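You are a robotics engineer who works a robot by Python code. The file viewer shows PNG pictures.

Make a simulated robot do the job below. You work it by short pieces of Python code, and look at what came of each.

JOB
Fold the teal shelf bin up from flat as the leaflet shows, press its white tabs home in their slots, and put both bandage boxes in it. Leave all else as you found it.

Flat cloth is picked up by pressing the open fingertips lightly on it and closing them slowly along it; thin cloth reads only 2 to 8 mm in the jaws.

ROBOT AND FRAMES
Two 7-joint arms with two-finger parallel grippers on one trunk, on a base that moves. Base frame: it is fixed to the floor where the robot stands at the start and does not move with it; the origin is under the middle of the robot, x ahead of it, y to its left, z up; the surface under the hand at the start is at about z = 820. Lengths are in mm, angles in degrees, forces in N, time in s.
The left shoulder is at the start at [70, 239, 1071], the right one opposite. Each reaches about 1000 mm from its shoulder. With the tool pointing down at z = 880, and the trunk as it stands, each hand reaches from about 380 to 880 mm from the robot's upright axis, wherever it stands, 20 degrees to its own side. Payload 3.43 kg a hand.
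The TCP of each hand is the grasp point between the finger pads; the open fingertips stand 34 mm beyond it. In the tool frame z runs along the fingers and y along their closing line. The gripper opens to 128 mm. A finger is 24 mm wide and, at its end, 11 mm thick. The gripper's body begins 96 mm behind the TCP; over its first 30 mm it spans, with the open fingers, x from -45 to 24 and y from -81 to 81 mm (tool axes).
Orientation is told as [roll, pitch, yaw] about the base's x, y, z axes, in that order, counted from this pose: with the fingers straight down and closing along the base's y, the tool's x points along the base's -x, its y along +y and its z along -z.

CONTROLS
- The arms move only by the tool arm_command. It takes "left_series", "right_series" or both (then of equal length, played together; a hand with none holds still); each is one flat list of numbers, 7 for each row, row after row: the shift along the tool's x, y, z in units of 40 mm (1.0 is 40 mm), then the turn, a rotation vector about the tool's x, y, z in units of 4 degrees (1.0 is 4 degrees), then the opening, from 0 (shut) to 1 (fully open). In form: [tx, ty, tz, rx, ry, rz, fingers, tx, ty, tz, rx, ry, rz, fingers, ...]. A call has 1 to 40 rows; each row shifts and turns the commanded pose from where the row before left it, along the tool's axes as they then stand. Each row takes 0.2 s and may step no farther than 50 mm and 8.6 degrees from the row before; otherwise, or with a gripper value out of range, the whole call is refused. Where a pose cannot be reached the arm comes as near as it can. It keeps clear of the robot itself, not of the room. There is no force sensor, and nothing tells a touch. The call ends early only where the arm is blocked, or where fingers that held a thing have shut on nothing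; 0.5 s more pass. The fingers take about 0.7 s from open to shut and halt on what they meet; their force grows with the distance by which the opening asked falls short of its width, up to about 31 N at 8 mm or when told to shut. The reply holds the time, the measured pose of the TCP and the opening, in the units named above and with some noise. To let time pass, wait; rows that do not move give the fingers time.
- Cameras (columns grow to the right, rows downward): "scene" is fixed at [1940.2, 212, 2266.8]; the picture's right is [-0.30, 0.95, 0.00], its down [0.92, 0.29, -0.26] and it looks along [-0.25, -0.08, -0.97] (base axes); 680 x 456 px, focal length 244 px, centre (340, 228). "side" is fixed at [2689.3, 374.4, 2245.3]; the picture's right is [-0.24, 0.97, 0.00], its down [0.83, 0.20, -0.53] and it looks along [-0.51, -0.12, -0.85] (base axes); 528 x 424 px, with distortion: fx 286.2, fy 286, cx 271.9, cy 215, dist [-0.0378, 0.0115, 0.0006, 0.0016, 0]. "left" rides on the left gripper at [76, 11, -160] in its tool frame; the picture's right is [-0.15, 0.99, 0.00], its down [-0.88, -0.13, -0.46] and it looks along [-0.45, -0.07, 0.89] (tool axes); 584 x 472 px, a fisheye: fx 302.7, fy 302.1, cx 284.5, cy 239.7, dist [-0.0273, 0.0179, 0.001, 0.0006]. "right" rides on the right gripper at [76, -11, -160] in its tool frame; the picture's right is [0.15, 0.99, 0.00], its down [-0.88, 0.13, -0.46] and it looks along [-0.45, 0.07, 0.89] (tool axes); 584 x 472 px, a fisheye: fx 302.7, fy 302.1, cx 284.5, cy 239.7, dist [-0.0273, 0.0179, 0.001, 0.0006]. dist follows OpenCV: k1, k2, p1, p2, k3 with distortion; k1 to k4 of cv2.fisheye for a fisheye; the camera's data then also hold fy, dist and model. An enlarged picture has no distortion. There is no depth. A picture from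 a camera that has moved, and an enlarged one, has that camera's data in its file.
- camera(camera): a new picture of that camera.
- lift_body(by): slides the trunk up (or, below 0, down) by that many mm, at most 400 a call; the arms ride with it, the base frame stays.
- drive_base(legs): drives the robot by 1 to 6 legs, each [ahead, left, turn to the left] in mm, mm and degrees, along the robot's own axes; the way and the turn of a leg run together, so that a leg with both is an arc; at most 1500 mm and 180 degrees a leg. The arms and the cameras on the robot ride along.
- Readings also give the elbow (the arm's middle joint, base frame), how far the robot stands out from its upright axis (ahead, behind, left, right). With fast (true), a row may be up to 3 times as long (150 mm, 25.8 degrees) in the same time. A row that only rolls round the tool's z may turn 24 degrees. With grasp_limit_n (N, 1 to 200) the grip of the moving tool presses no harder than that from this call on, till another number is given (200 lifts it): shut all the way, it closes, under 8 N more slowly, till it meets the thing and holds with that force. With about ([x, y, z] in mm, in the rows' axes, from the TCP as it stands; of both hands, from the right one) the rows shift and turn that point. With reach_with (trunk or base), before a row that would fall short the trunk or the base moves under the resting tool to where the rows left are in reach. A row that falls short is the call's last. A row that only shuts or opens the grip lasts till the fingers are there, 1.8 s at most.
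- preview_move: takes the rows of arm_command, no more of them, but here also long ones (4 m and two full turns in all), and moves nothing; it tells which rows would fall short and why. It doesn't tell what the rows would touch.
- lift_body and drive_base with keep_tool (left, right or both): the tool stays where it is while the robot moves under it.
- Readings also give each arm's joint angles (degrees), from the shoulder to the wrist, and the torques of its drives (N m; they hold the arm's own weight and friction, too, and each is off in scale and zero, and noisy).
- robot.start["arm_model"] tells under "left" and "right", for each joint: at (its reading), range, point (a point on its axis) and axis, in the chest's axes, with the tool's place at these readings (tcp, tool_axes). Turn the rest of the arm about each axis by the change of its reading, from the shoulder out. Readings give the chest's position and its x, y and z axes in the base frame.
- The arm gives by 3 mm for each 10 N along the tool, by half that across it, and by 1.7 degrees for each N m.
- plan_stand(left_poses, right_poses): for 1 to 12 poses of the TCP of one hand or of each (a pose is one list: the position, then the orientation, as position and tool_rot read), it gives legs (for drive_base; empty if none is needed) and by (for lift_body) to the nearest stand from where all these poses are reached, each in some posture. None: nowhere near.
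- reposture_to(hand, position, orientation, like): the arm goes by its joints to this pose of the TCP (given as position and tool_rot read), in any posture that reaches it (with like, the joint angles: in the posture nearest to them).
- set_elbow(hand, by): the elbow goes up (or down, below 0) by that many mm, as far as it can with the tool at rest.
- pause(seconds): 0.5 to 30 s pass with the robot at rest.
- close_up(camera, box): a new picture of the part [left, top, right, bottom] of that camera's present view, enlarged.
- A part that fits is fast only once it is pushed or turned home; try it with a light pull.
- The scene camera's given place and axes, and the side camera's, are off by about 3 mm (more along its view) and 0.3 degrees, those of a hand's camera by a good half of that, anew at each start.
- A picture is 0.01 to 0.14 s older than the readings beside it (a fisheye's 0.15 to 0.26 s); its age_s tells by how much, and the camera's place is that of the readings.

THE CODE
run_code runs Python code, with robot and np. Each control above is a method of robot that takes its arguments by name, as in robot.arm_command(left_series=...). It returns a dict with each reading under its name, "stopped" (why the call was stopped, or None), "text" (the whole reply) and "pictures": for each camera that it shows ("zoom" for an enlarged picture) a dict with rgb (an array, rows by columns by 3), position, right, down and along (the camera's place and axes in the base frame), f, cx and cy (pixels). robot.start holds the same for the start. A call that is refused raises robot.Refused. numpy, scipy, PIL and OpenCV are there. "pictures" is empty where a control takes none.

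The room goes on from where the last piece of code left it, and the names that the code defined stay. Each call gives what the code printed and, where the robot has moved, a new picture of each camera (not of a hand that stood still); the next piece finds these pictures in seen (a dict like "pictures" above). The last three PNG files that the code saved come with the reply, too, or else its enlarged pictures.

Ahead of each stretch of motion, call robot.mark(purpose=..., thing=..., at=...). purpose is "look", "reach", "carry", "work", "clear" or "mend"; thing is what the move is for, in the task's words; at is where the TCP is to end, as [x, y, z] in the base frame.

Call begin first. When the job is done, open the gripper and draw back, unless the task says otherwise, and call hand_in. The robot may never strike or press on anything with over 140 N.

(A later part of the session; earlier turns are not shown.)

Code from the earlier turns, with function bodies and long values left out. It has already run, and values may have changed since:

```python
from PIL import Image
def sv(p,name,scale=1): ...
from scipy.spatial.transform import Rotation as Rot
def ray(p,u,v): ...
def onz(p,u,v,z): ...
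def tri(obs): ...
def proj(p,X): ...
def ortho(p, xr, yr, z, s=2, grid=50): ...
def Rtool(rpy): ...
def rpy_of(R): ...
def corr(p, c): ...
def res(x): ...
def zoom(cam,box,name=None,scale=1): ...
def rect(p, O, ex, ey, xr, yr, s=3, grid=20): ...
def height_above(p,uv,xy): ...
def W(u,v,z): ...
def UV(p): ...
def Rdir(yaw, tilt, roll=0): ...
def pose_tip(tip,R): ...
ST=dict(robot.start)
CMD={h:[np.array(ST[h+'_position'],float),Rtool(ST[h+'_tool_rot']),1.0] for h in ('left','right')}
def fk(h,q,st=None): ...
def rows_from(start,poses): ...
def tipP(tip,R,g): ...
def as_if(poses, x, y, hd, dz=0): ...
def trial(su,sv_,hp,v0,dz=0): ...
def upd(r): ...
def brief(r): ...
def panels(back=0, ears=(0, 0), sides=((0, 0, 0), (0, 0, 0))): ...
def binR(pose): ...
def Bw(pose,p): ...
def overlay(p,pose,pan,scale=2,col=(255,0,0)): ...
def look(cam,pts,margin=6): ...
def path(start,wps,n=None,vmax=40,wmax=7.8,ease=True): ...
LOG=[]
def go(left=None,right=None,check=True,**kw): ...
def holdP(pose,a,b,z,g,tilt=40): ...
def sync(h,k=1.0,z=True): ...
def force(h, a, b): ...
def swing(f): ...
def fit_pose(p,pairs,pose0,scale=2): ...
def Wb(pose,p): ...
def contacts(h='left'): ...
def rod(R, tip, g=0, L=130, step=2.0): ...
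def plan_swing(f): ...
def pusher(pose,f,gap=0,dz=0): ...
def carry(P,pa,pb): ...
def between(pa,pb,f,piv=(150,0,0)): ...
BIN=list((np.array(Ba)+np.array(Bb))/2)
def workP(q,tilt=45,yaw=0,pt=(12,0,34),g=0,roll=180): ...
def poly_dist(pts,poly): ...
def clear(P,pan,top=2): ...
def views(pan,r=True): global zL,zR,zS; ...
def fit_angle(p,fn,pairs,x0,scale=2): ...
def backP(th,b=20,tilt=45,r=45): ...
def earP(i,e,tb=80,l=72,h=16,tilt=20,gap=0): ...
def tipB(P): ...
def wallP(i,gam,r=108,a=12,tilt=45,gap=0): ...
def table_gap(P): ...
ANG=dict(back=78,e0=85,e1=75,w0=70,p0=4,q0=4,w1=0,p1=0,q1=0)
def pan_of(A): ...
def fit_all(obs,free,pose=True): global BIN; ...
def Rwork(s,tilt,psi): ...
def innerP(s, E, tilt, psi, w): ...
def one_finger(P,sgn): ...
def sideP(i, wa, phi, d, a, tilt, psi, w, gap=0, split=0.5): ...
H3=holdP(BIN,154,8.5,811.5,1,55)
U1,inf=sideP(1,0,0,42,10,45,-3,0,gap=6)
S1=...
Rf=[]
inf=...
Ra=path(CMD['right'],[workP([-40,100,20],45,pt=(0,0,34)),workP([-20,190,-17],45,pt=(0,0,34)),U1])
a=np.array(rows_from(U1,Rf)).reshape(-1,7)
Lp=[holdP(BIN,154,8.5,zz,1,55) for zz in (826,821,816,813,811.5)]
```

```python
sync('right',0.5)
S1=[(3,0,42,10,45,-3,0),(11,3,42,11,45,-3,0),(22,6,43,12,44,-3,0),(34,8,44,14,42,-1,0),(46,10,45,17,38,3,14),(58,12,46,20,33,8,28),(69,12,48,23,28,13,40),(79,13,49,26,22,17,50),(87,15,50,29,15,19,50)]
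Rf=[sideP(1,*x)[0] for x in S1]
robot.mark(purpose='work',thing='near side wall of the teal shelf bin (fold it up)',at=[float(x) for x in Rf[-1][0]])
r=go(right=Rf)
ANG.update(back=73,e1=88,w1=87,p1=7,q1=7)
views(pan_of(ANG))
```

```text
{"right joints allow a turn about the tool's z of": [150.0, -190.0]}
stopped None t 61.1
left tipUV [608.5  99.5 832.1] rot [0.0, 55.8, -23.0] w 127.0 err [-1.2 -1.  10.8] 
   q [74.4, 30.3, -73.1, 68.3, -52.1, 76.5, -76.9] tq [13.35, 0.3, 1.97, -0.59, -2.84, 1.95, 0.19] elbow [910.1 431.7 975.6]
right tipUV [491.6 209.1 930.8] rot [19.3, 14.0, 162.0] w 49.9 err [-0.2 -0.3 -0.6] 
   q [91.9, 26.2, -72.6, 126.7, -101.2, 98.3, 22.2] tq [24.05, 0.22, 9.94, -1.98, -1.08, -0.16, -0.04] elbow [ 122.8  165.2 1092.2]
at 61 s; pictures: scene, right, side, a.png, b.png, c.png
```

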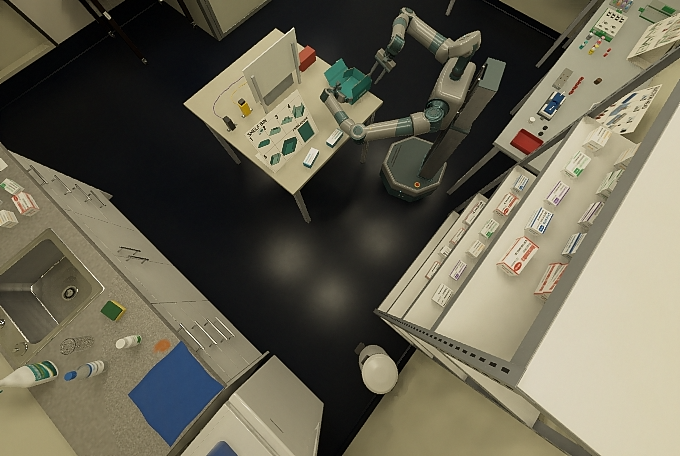

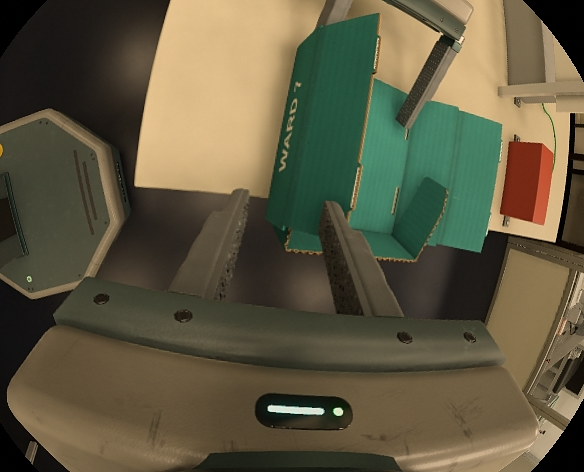

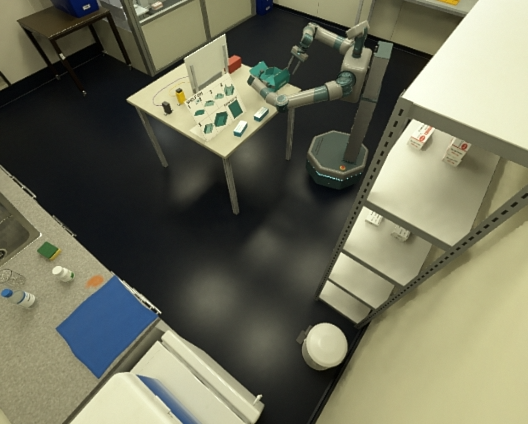

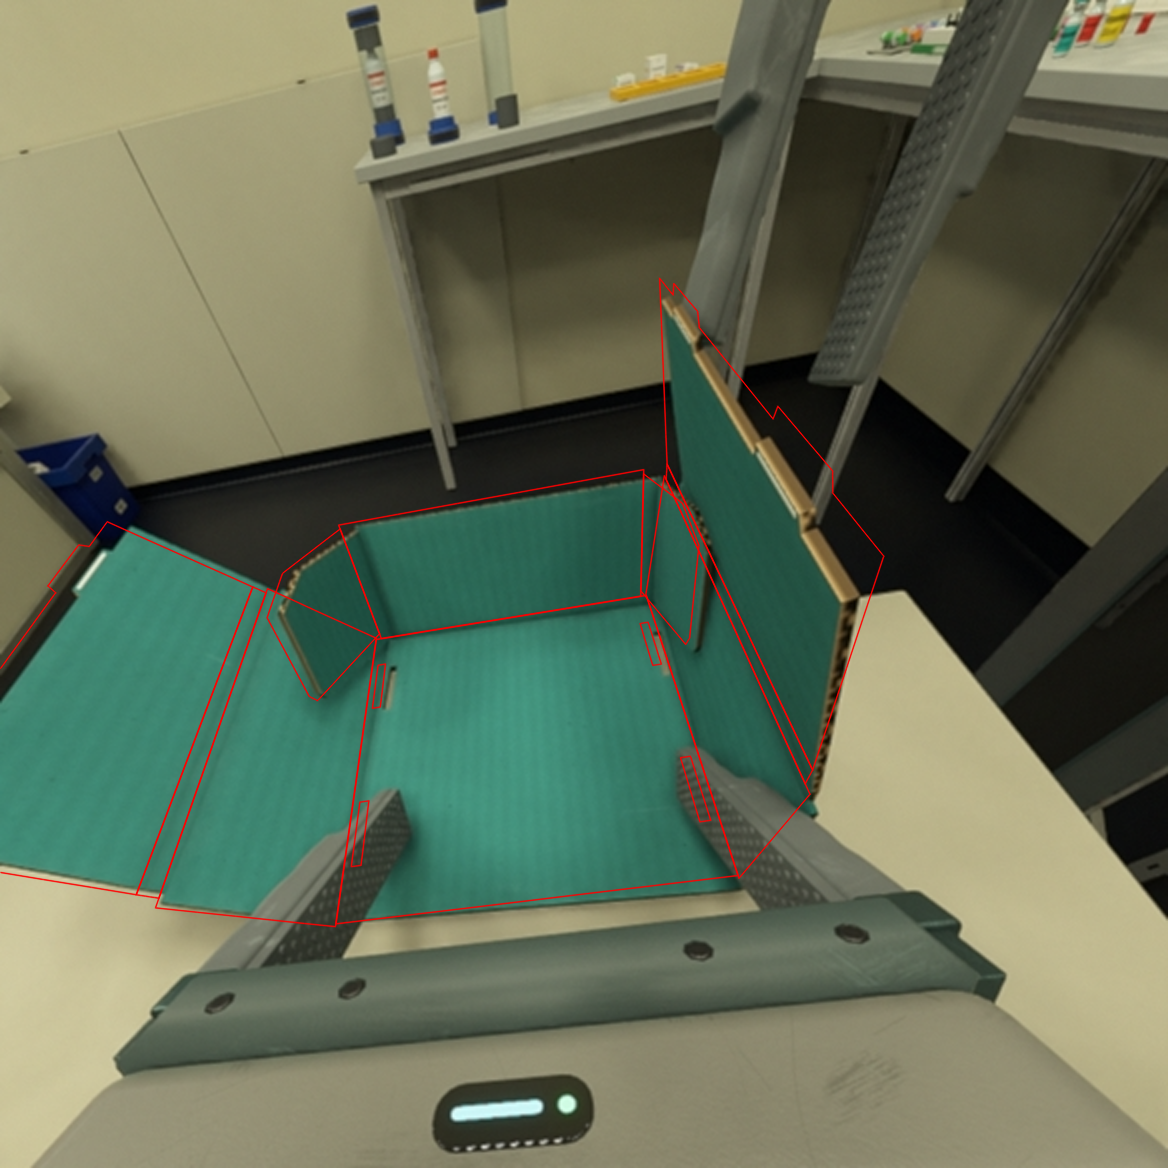

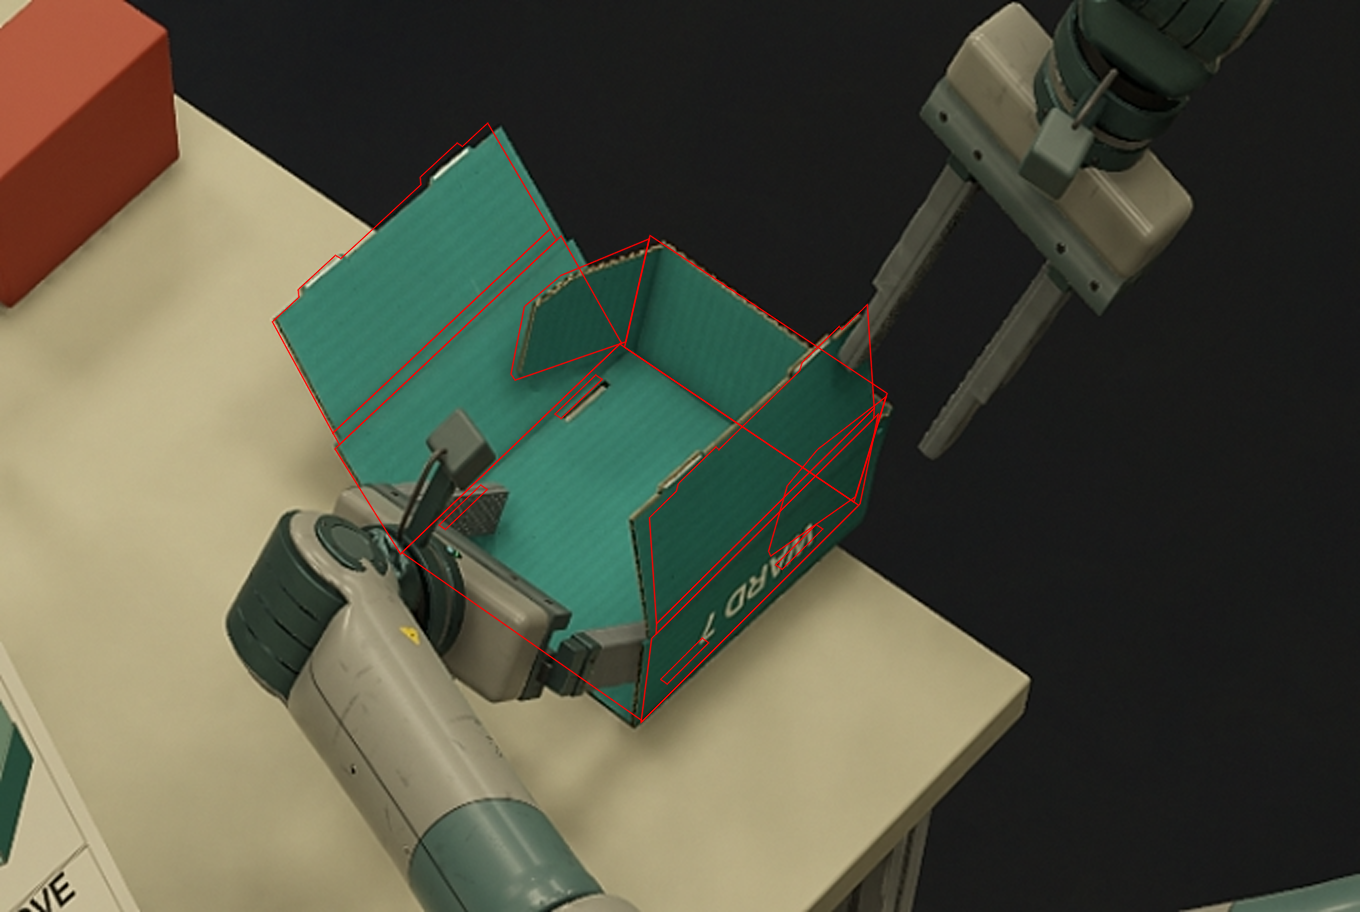

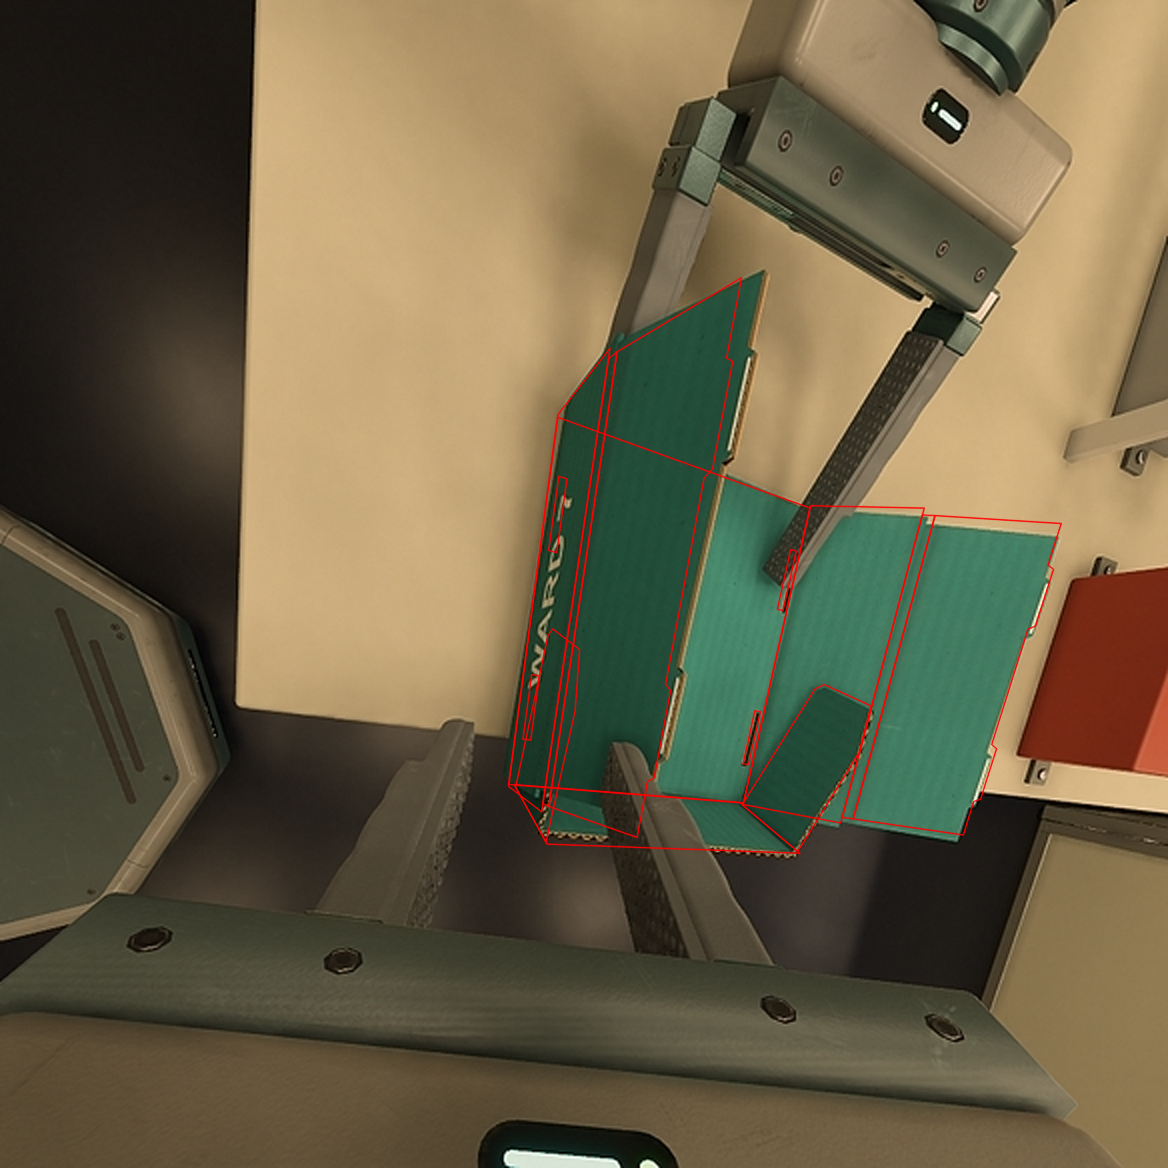

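```python
fit_all([(zL,[('inner0',11,(132,527)),('back',2,(662,479)),('back',3,(358,525)),('ear0',3,(282,608)),('ear1',3,(709,560)),('inner1',11,(668,298)),('inner1',2,(850,601)),('outer0',2,(162,903)),('slot00',0,(398,666)),('slot00',1,(391,708))]),
 (zS,[('inner0',11,(501,127)),('inner0',2,(275,317)),('back',2,(891,408)),('back',3,(662,242)),('inner1',11,(864,311)),('inner1',2,(632,520)),('outer1',1,(635,725)),('ear0',3,(536,302))]),
 (zR,[('inner1',2,(767,271)),('inner0',2,(1057,537)),('inner0',11,(957,841)),('back',2,(541,832)),('back',3,(793,855))])],['back','e0','e1','w0','p0','q0','w1','p1','q1'])
print([Wb(BIN,c) for c in contacts()]);print(pan_of(ANG)['ear1'])
za=look('left',Bw(BIN,[[0,60,0],[0,100,90],[100,100,90],[100,60,0]]));sv(za,'a.png',2)
zb=look('left',Bw(BIN,[[195,70,50],[195,100,80],[195,70,80],[195,100,50]]));Image.fromarray(overlay(zb,BIN,pan_of(ANG))).save('b.png')
zc=look('right',Bw(BIN,[[-25,70,50],[10,100,80],[-25,70,80],[10,100,0]]));Image.fromarray(overlay(zc,BIN,pan_of(ANG))).save('c.png')
```

```text
res mm [0.4 0.6 0.8 2.6 2.5 0.4 0.5 0.6 0.6 0.  0.9 0.3 1.5 1.5 1.6 0.9 1.9 1.3 0.5 0.8 1.4 0.7 0.3]
bin [465.3  98.6 821.3] -25.38 {'back': 71.9, 'e0': 81.3, 'e1': 89.4, 'w0': 41.7, 'p0': -0.5, 'q0': -0.8, 'w1': 87.2, 'p1': 9.5, 'q1': 9.5} offsets [array([ 0.2,  1.7, -2.5]), array([-0.9,  0.5, -0.2]), array([ 0.6, -2.3,  0.3])]
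[array([152.6, -61.4,   0.9]), array([146.9,  76.5,   0.9])]
[[  0.2  85.    2.9]
 [ 84.2  85.9  30.5]
 [ 87.   86.   36.2]
 [ 75.3  86.   71.9]
 [ 48.3  85.7  74.6]
 [-17.7  85.   57.7]]
at 61 s; pictures: a.png, b.png, c.png
```

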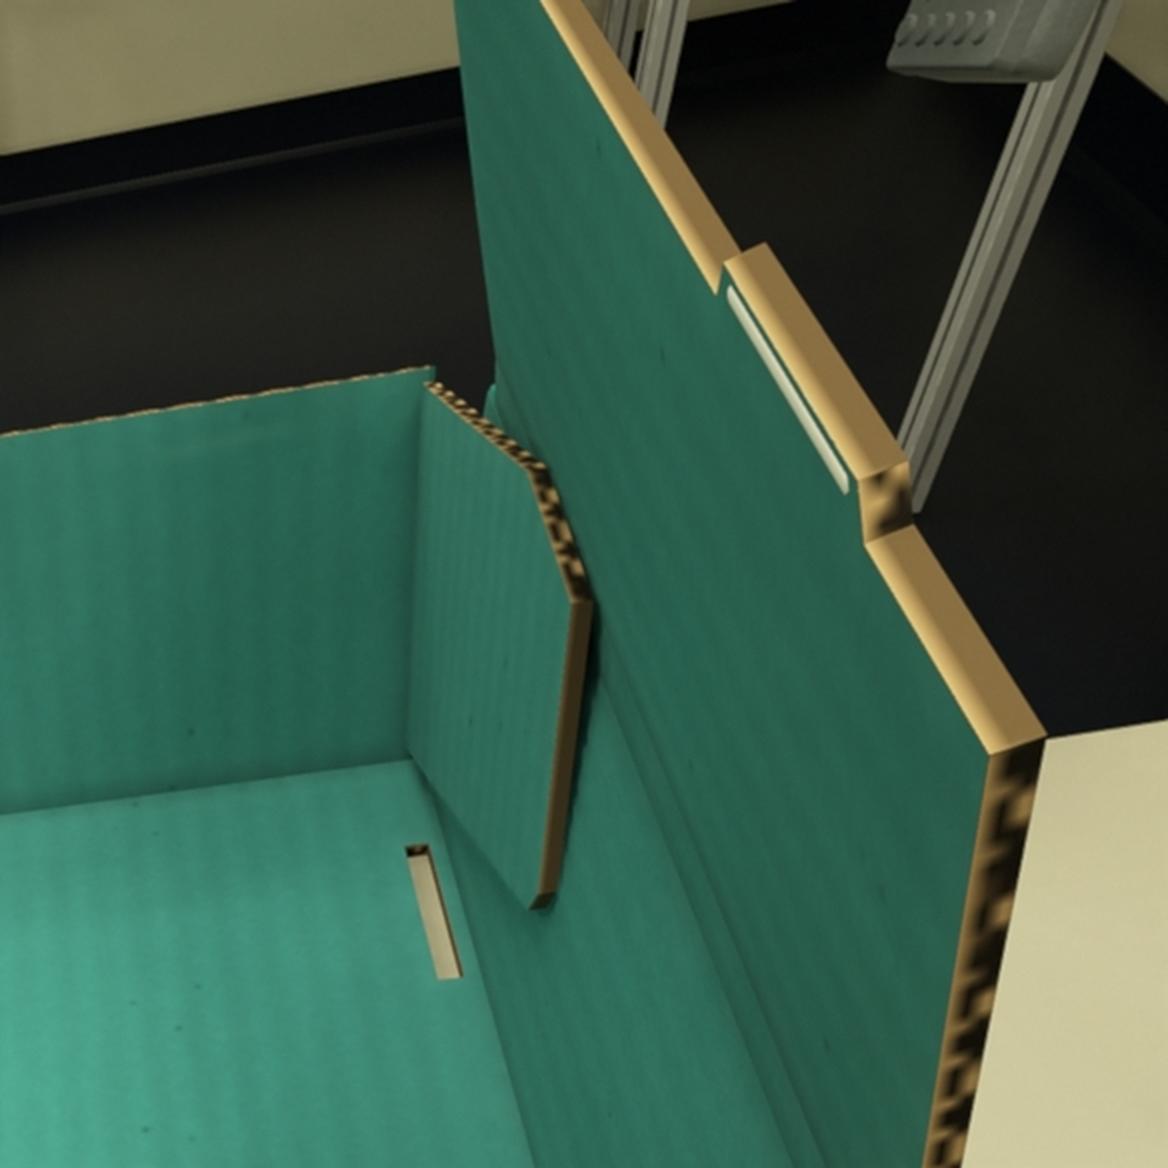

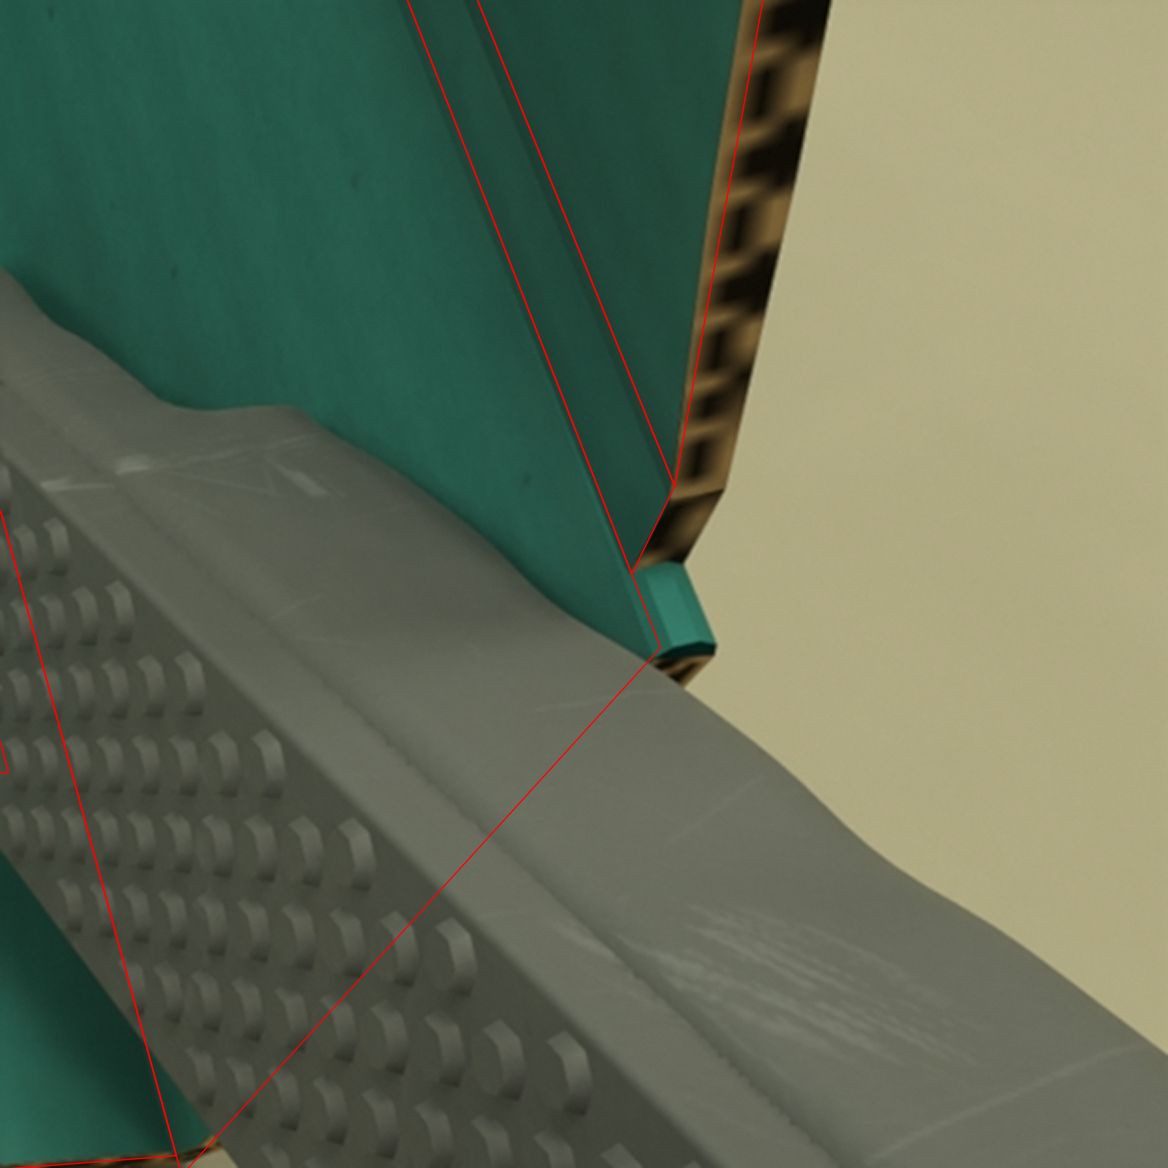

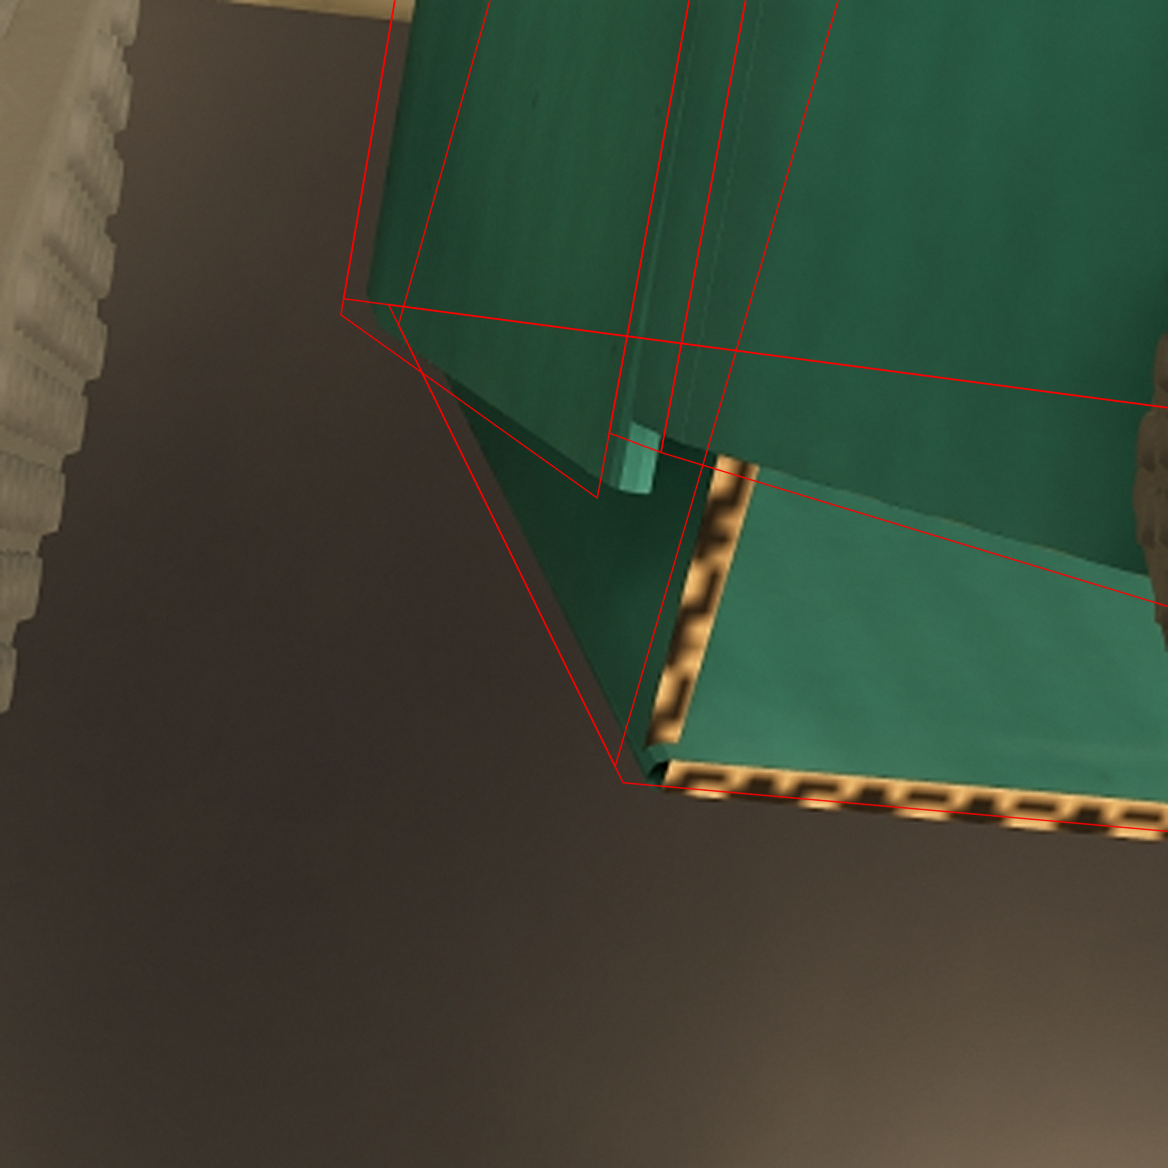

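```python
def where(i):
    s=(-1,1)[i];p=np.array(ST['right_position']);R=Rtool(ST['right_tool_rot']);w=ST['right_width']
    m=Wb(BIN,p+R@np.array([0,s*(w/2+5.5),34.]));pan=pan_of(ANG);g=np.radians(ANG['w%d'%i]+ANG['p%d'%i]+ANG['q%d'%i]);D=np.array([0,s*np.cos(g),np.sin(g)])
    P=[p,R,w/128]
    print('tip mid',m,'d',round((m-pan['inner%d'%i][0])@D,1),'gap in',round(poly_dist(one_finger(P,s),pan['inner%d'%i]),1),'gap out',round(poly_dist(one_finger(P,-s),pan['outer%d'%i]),1))
where(1)
S1=[(88,28,51,28,10,19,50),(88,41,50,30,6,19,50),(88,53,49,31,3,19,50)]
Rf=[]
for x in S1:
    P,inf=sideP(1,*x);Rf.append(P);print(x,inf)
robot.mark(purpose='work',thing='inner panel of the near side wall (roll it over the ear)',at=[float(x) for x in innerP(1,[34,80.5,19],0,0,9.4)[0]])
r=go(right=Rf)
ANG.update(back=73,e1=94,w1=88,p1=26,q1=26)
views(pan_of(ANG))
```

```text
tip mid [ 22.6  82.8 119.2] d 50.0 gap in -1.3 gap out 53.8
(88, 28, 51, 28, 10, 19, 50) {'E': array([ 28. ,  78.2, 116.4]), 'outer': (43.1, 'inner1'), 'table': 95.9}
(88, 41, 50, 30, 6, 19, 50) {'E': array([ 30. ,  66.5, 109.7]), 'outer': (32.3, 'inner1'), 'table': 89.9}
(88, 53, 49, 31, 3, 19, 50) {'E': array([ 31. ,  57.5, 101. ]), 'outer': (21.1, 'inner1'), 'table': 81.9}
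{"right joints allow a turn about the tool's z of": [150.0, -190.0]}
stopped None t 62.3
left tipUV [608.4  99.3 832.1] rot [-0.2, 55.8, -23.0] w 126.9 err [-1.3 -1.1 10.8] 
   q [74.5, 30.2, -73.1, 68.3, -52.1, 76.6, -76.8] tq [13.38, 0.86, 1.51, -0.26, -2.82, 2.0, 0.2] elbow [910.1 431.7 975.6]
right tipUV [499.1 177.7 914.8] rot [19.1, 2.4, 155.5] w 49.7 err [-0.9 -0.6  0.6] 
   q [100.2, 20.1, -85.5, 115.1, -96.8, 98.7, 22.9] tq [24.12, -0.4, 9.7, -1.71, -0.96, -0.56, -0.08] elbow [ 166.3  169.7 1147.8]
at 62 s; pictures: scene, right, side, a.png, b.png, c.png
```

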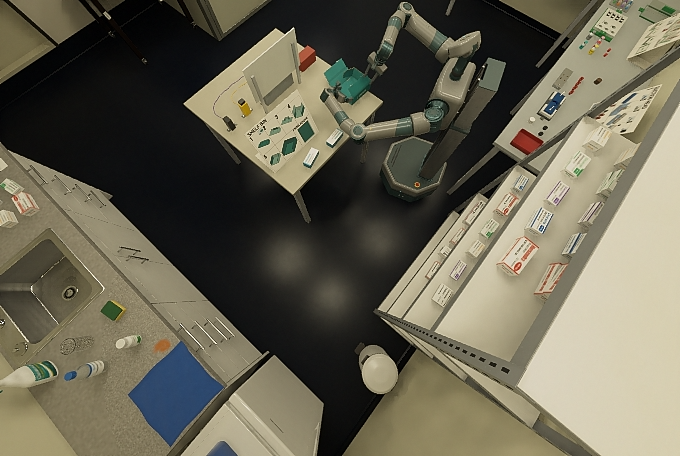

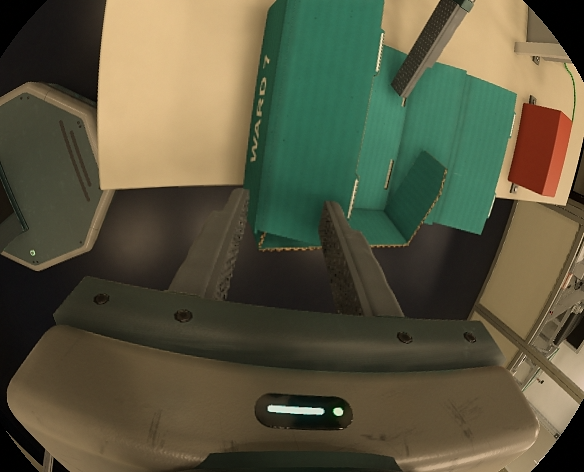

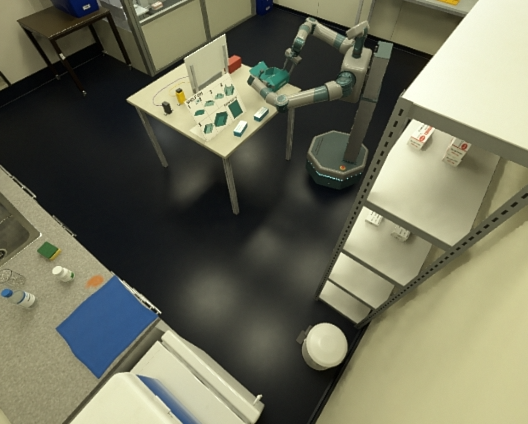

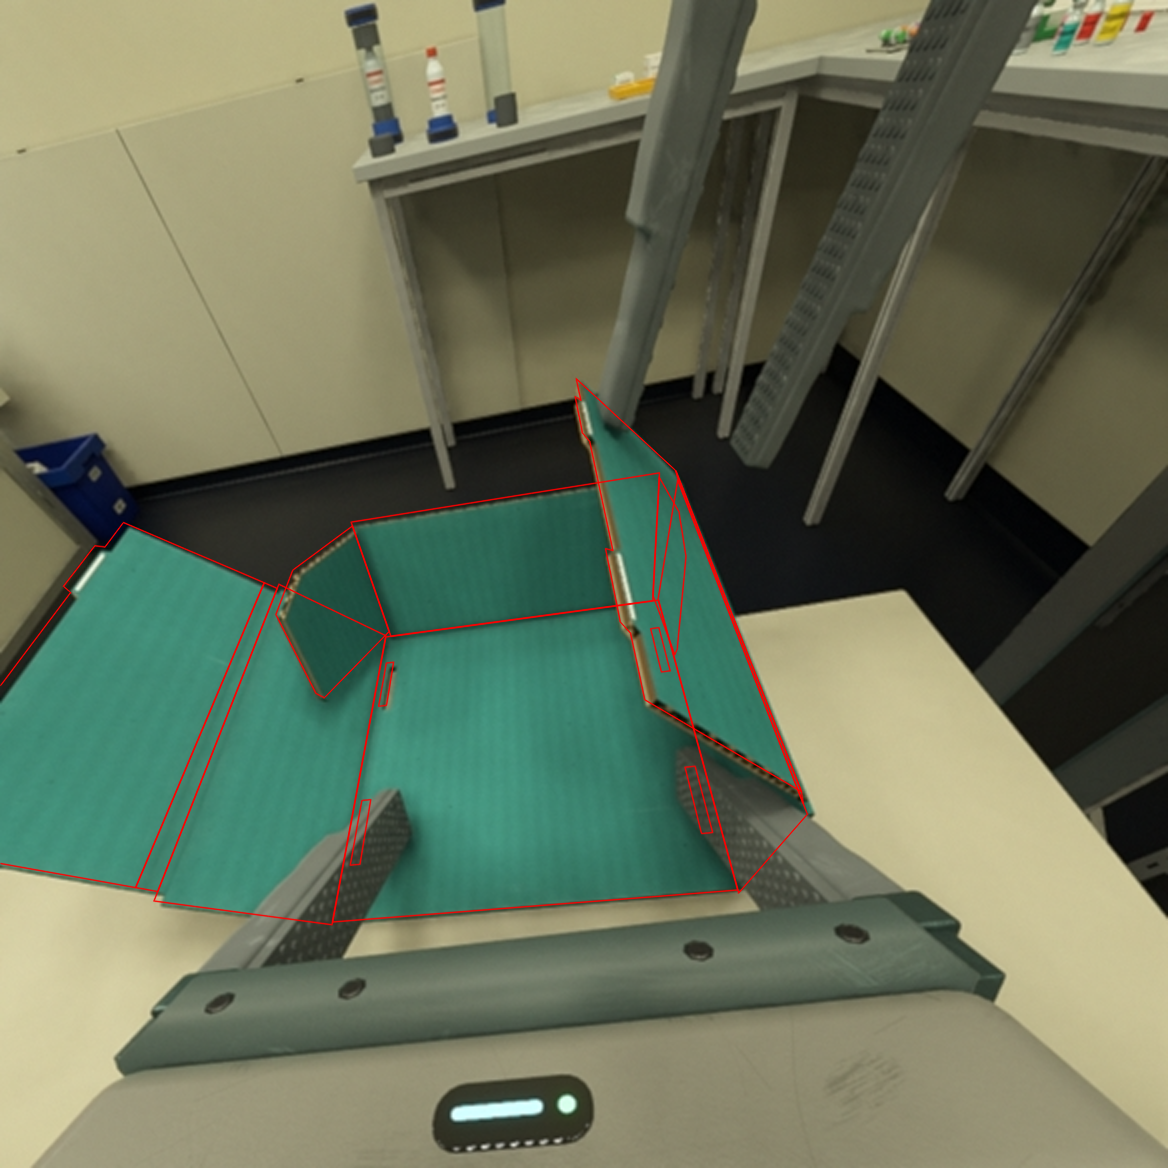

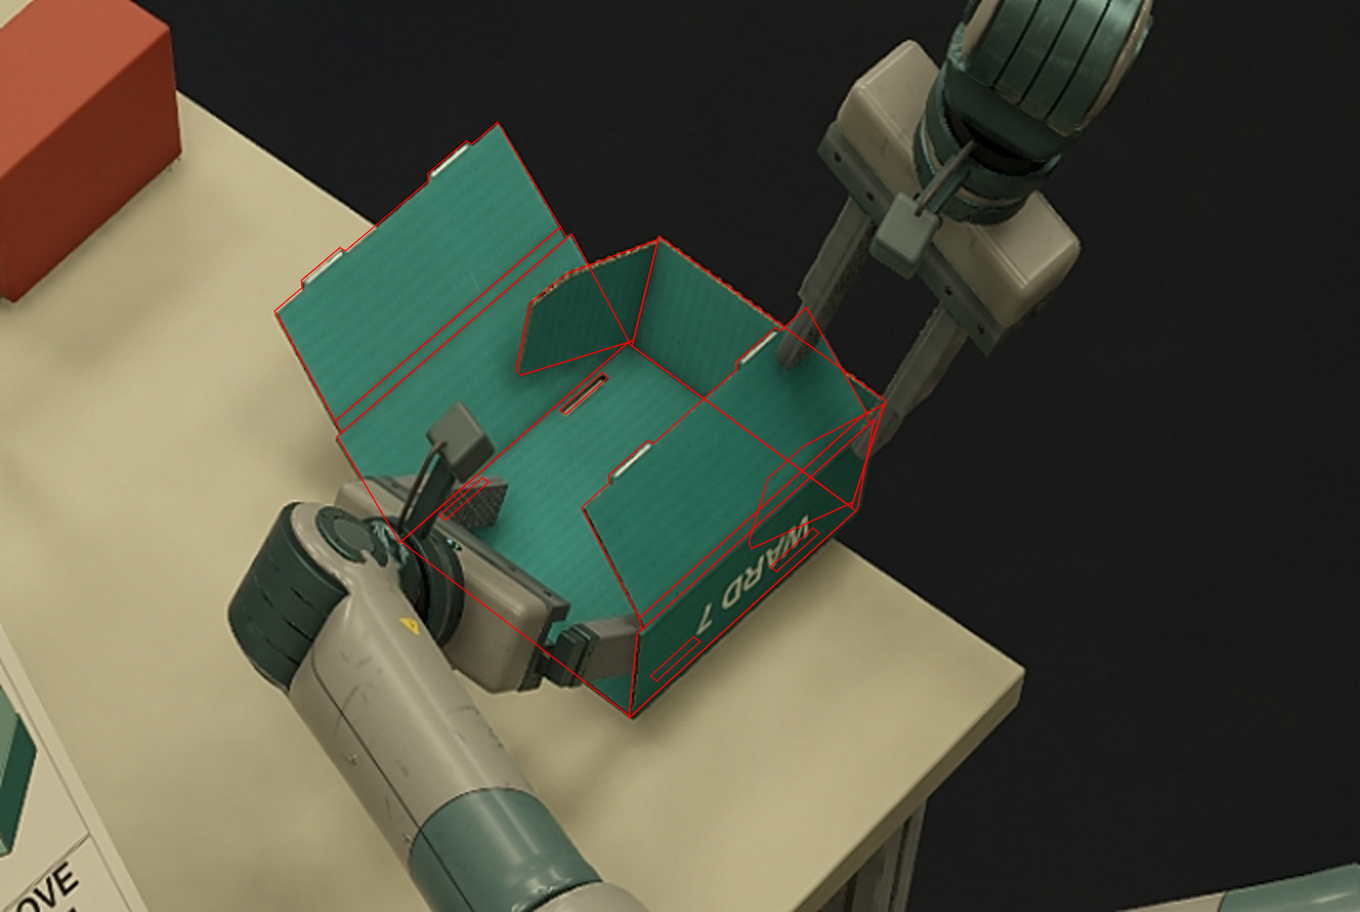

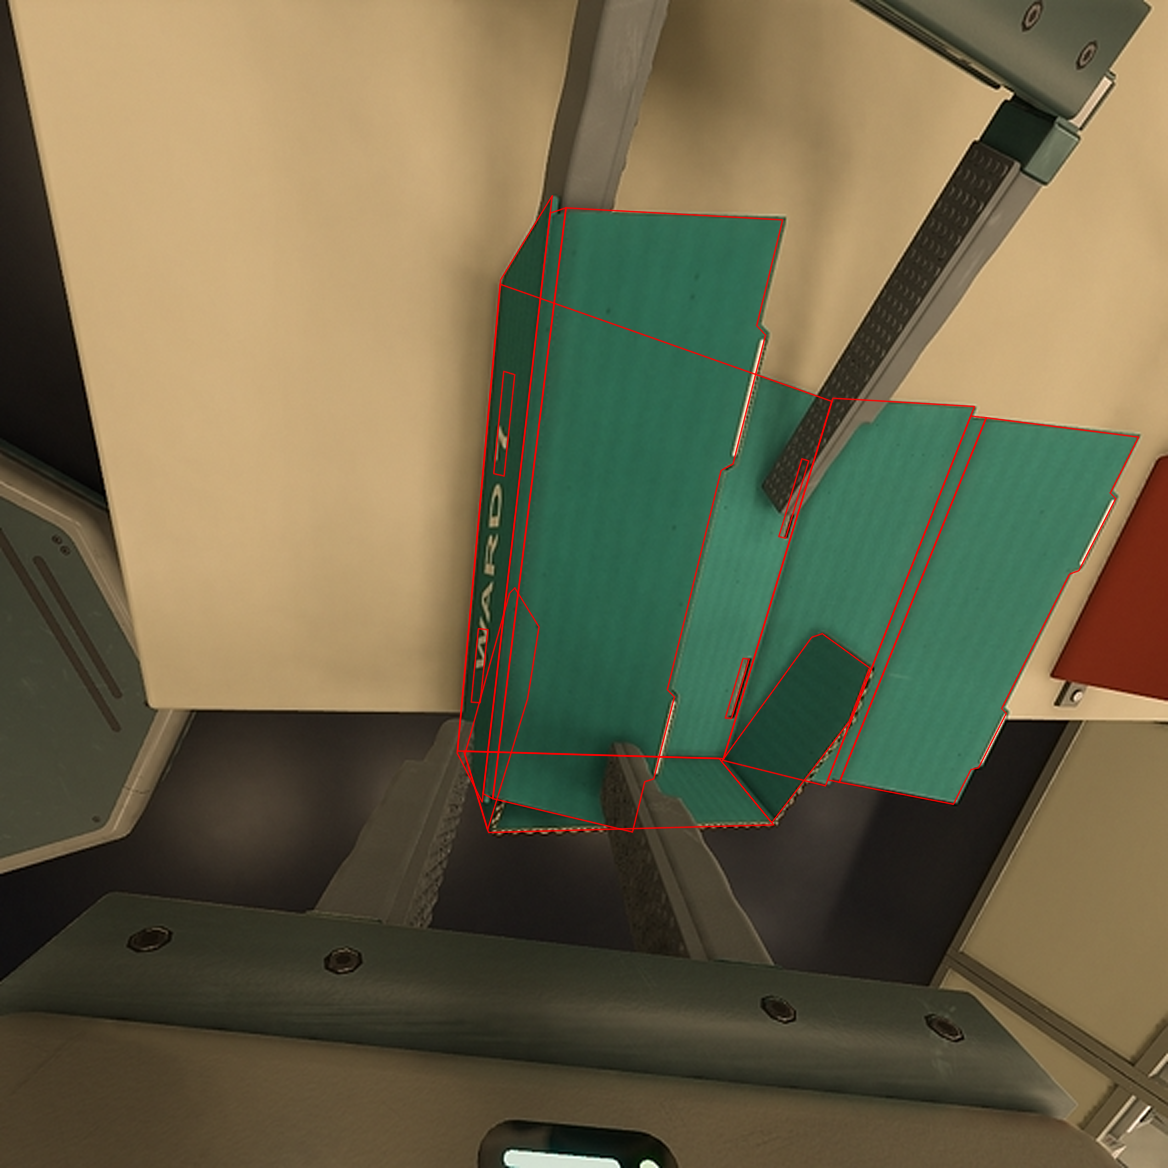

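```python
S1=[(88,64,48,32,1,18,50),(88,76,47.5,33,0,17,50),(88,84,47,33,0,16,50)]
Rf=[]
for x in S1:
    P,inf=sideP(1,*x);Rf.append(P);print(x,inf)
r=go(right=Rf)
ANG.update(back=77,e1=97,w1=88,p1=42,q1=42)
views(pan_of(ANG));where(1)
zb=look('left',Bw(BIN,[[195,60,50],[195,100,80],[195,60,80],[195,100,50]]));Image.fromarray(overlay(zb,BIN,pan_of(ANG))).save('b.png')
zc=look('right',Bw(BIN,[[-25,70,50],[10,100,80],[-25,70,80],[10,100,0]]));Image.fromarray(overlay(zc,BIN,pan_of(ANG))).save('c.png')
```

```text
(88, 64, 48, 32, 1, 18, 50) {'E': array([32. , 51.5, 91.8]), 'outer': (12.3, 'inner1'), 'table': 74.0}
(88, 76, 47.5, 33, 0, 17, 50) {'E': array([33. , 46.8, 81.2]), 'outer': (3.9, 'strip1'), 'table': 64.7}
(88, 84, 47, 33, 0, 16, 50) {'E': array([33. , 45.5, 75.2]), 'outer': (1.5, 'outer1'), 'table': 59.7}
{"right joints allow a turn about the tool's z of": [150.0, -190.0]}
stopped None t 63.5
left tipUV [607.3  98.7 831.8] rot [-0.1, 55.8, -22.9] w 127.4 err [-2.5 -1.7 10.5] 
   q [74.5, 30.3, -73.1, 68.5, -52.1, 76.5, -76.7] tq [13.83, 1.27, 2.42, -0.83, -2.99, 1.6, 0.16] elbow [911.2 432.7 976. ]
right tipUV [501.7 166.1 892.7] rot [16.4, -0.3, 154.3] w 50.1 err [ 0.3 -0.5  3.1] 
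   q [98.3, 18.9, -87.0, 110.1, -96.1, 98.8, 19.9] tq [23.05, -0.04, 9.76, -1.26, -0.54, -0.77, 0.01] elbow [ 177.8  167.9 1131.3]
tip mid [33.2 39.8 80. ] d 47.9 gap in 3.1 gap out 1.3
at 64 s; pictures: scene, right, side, a.png, b.png, c.png
```

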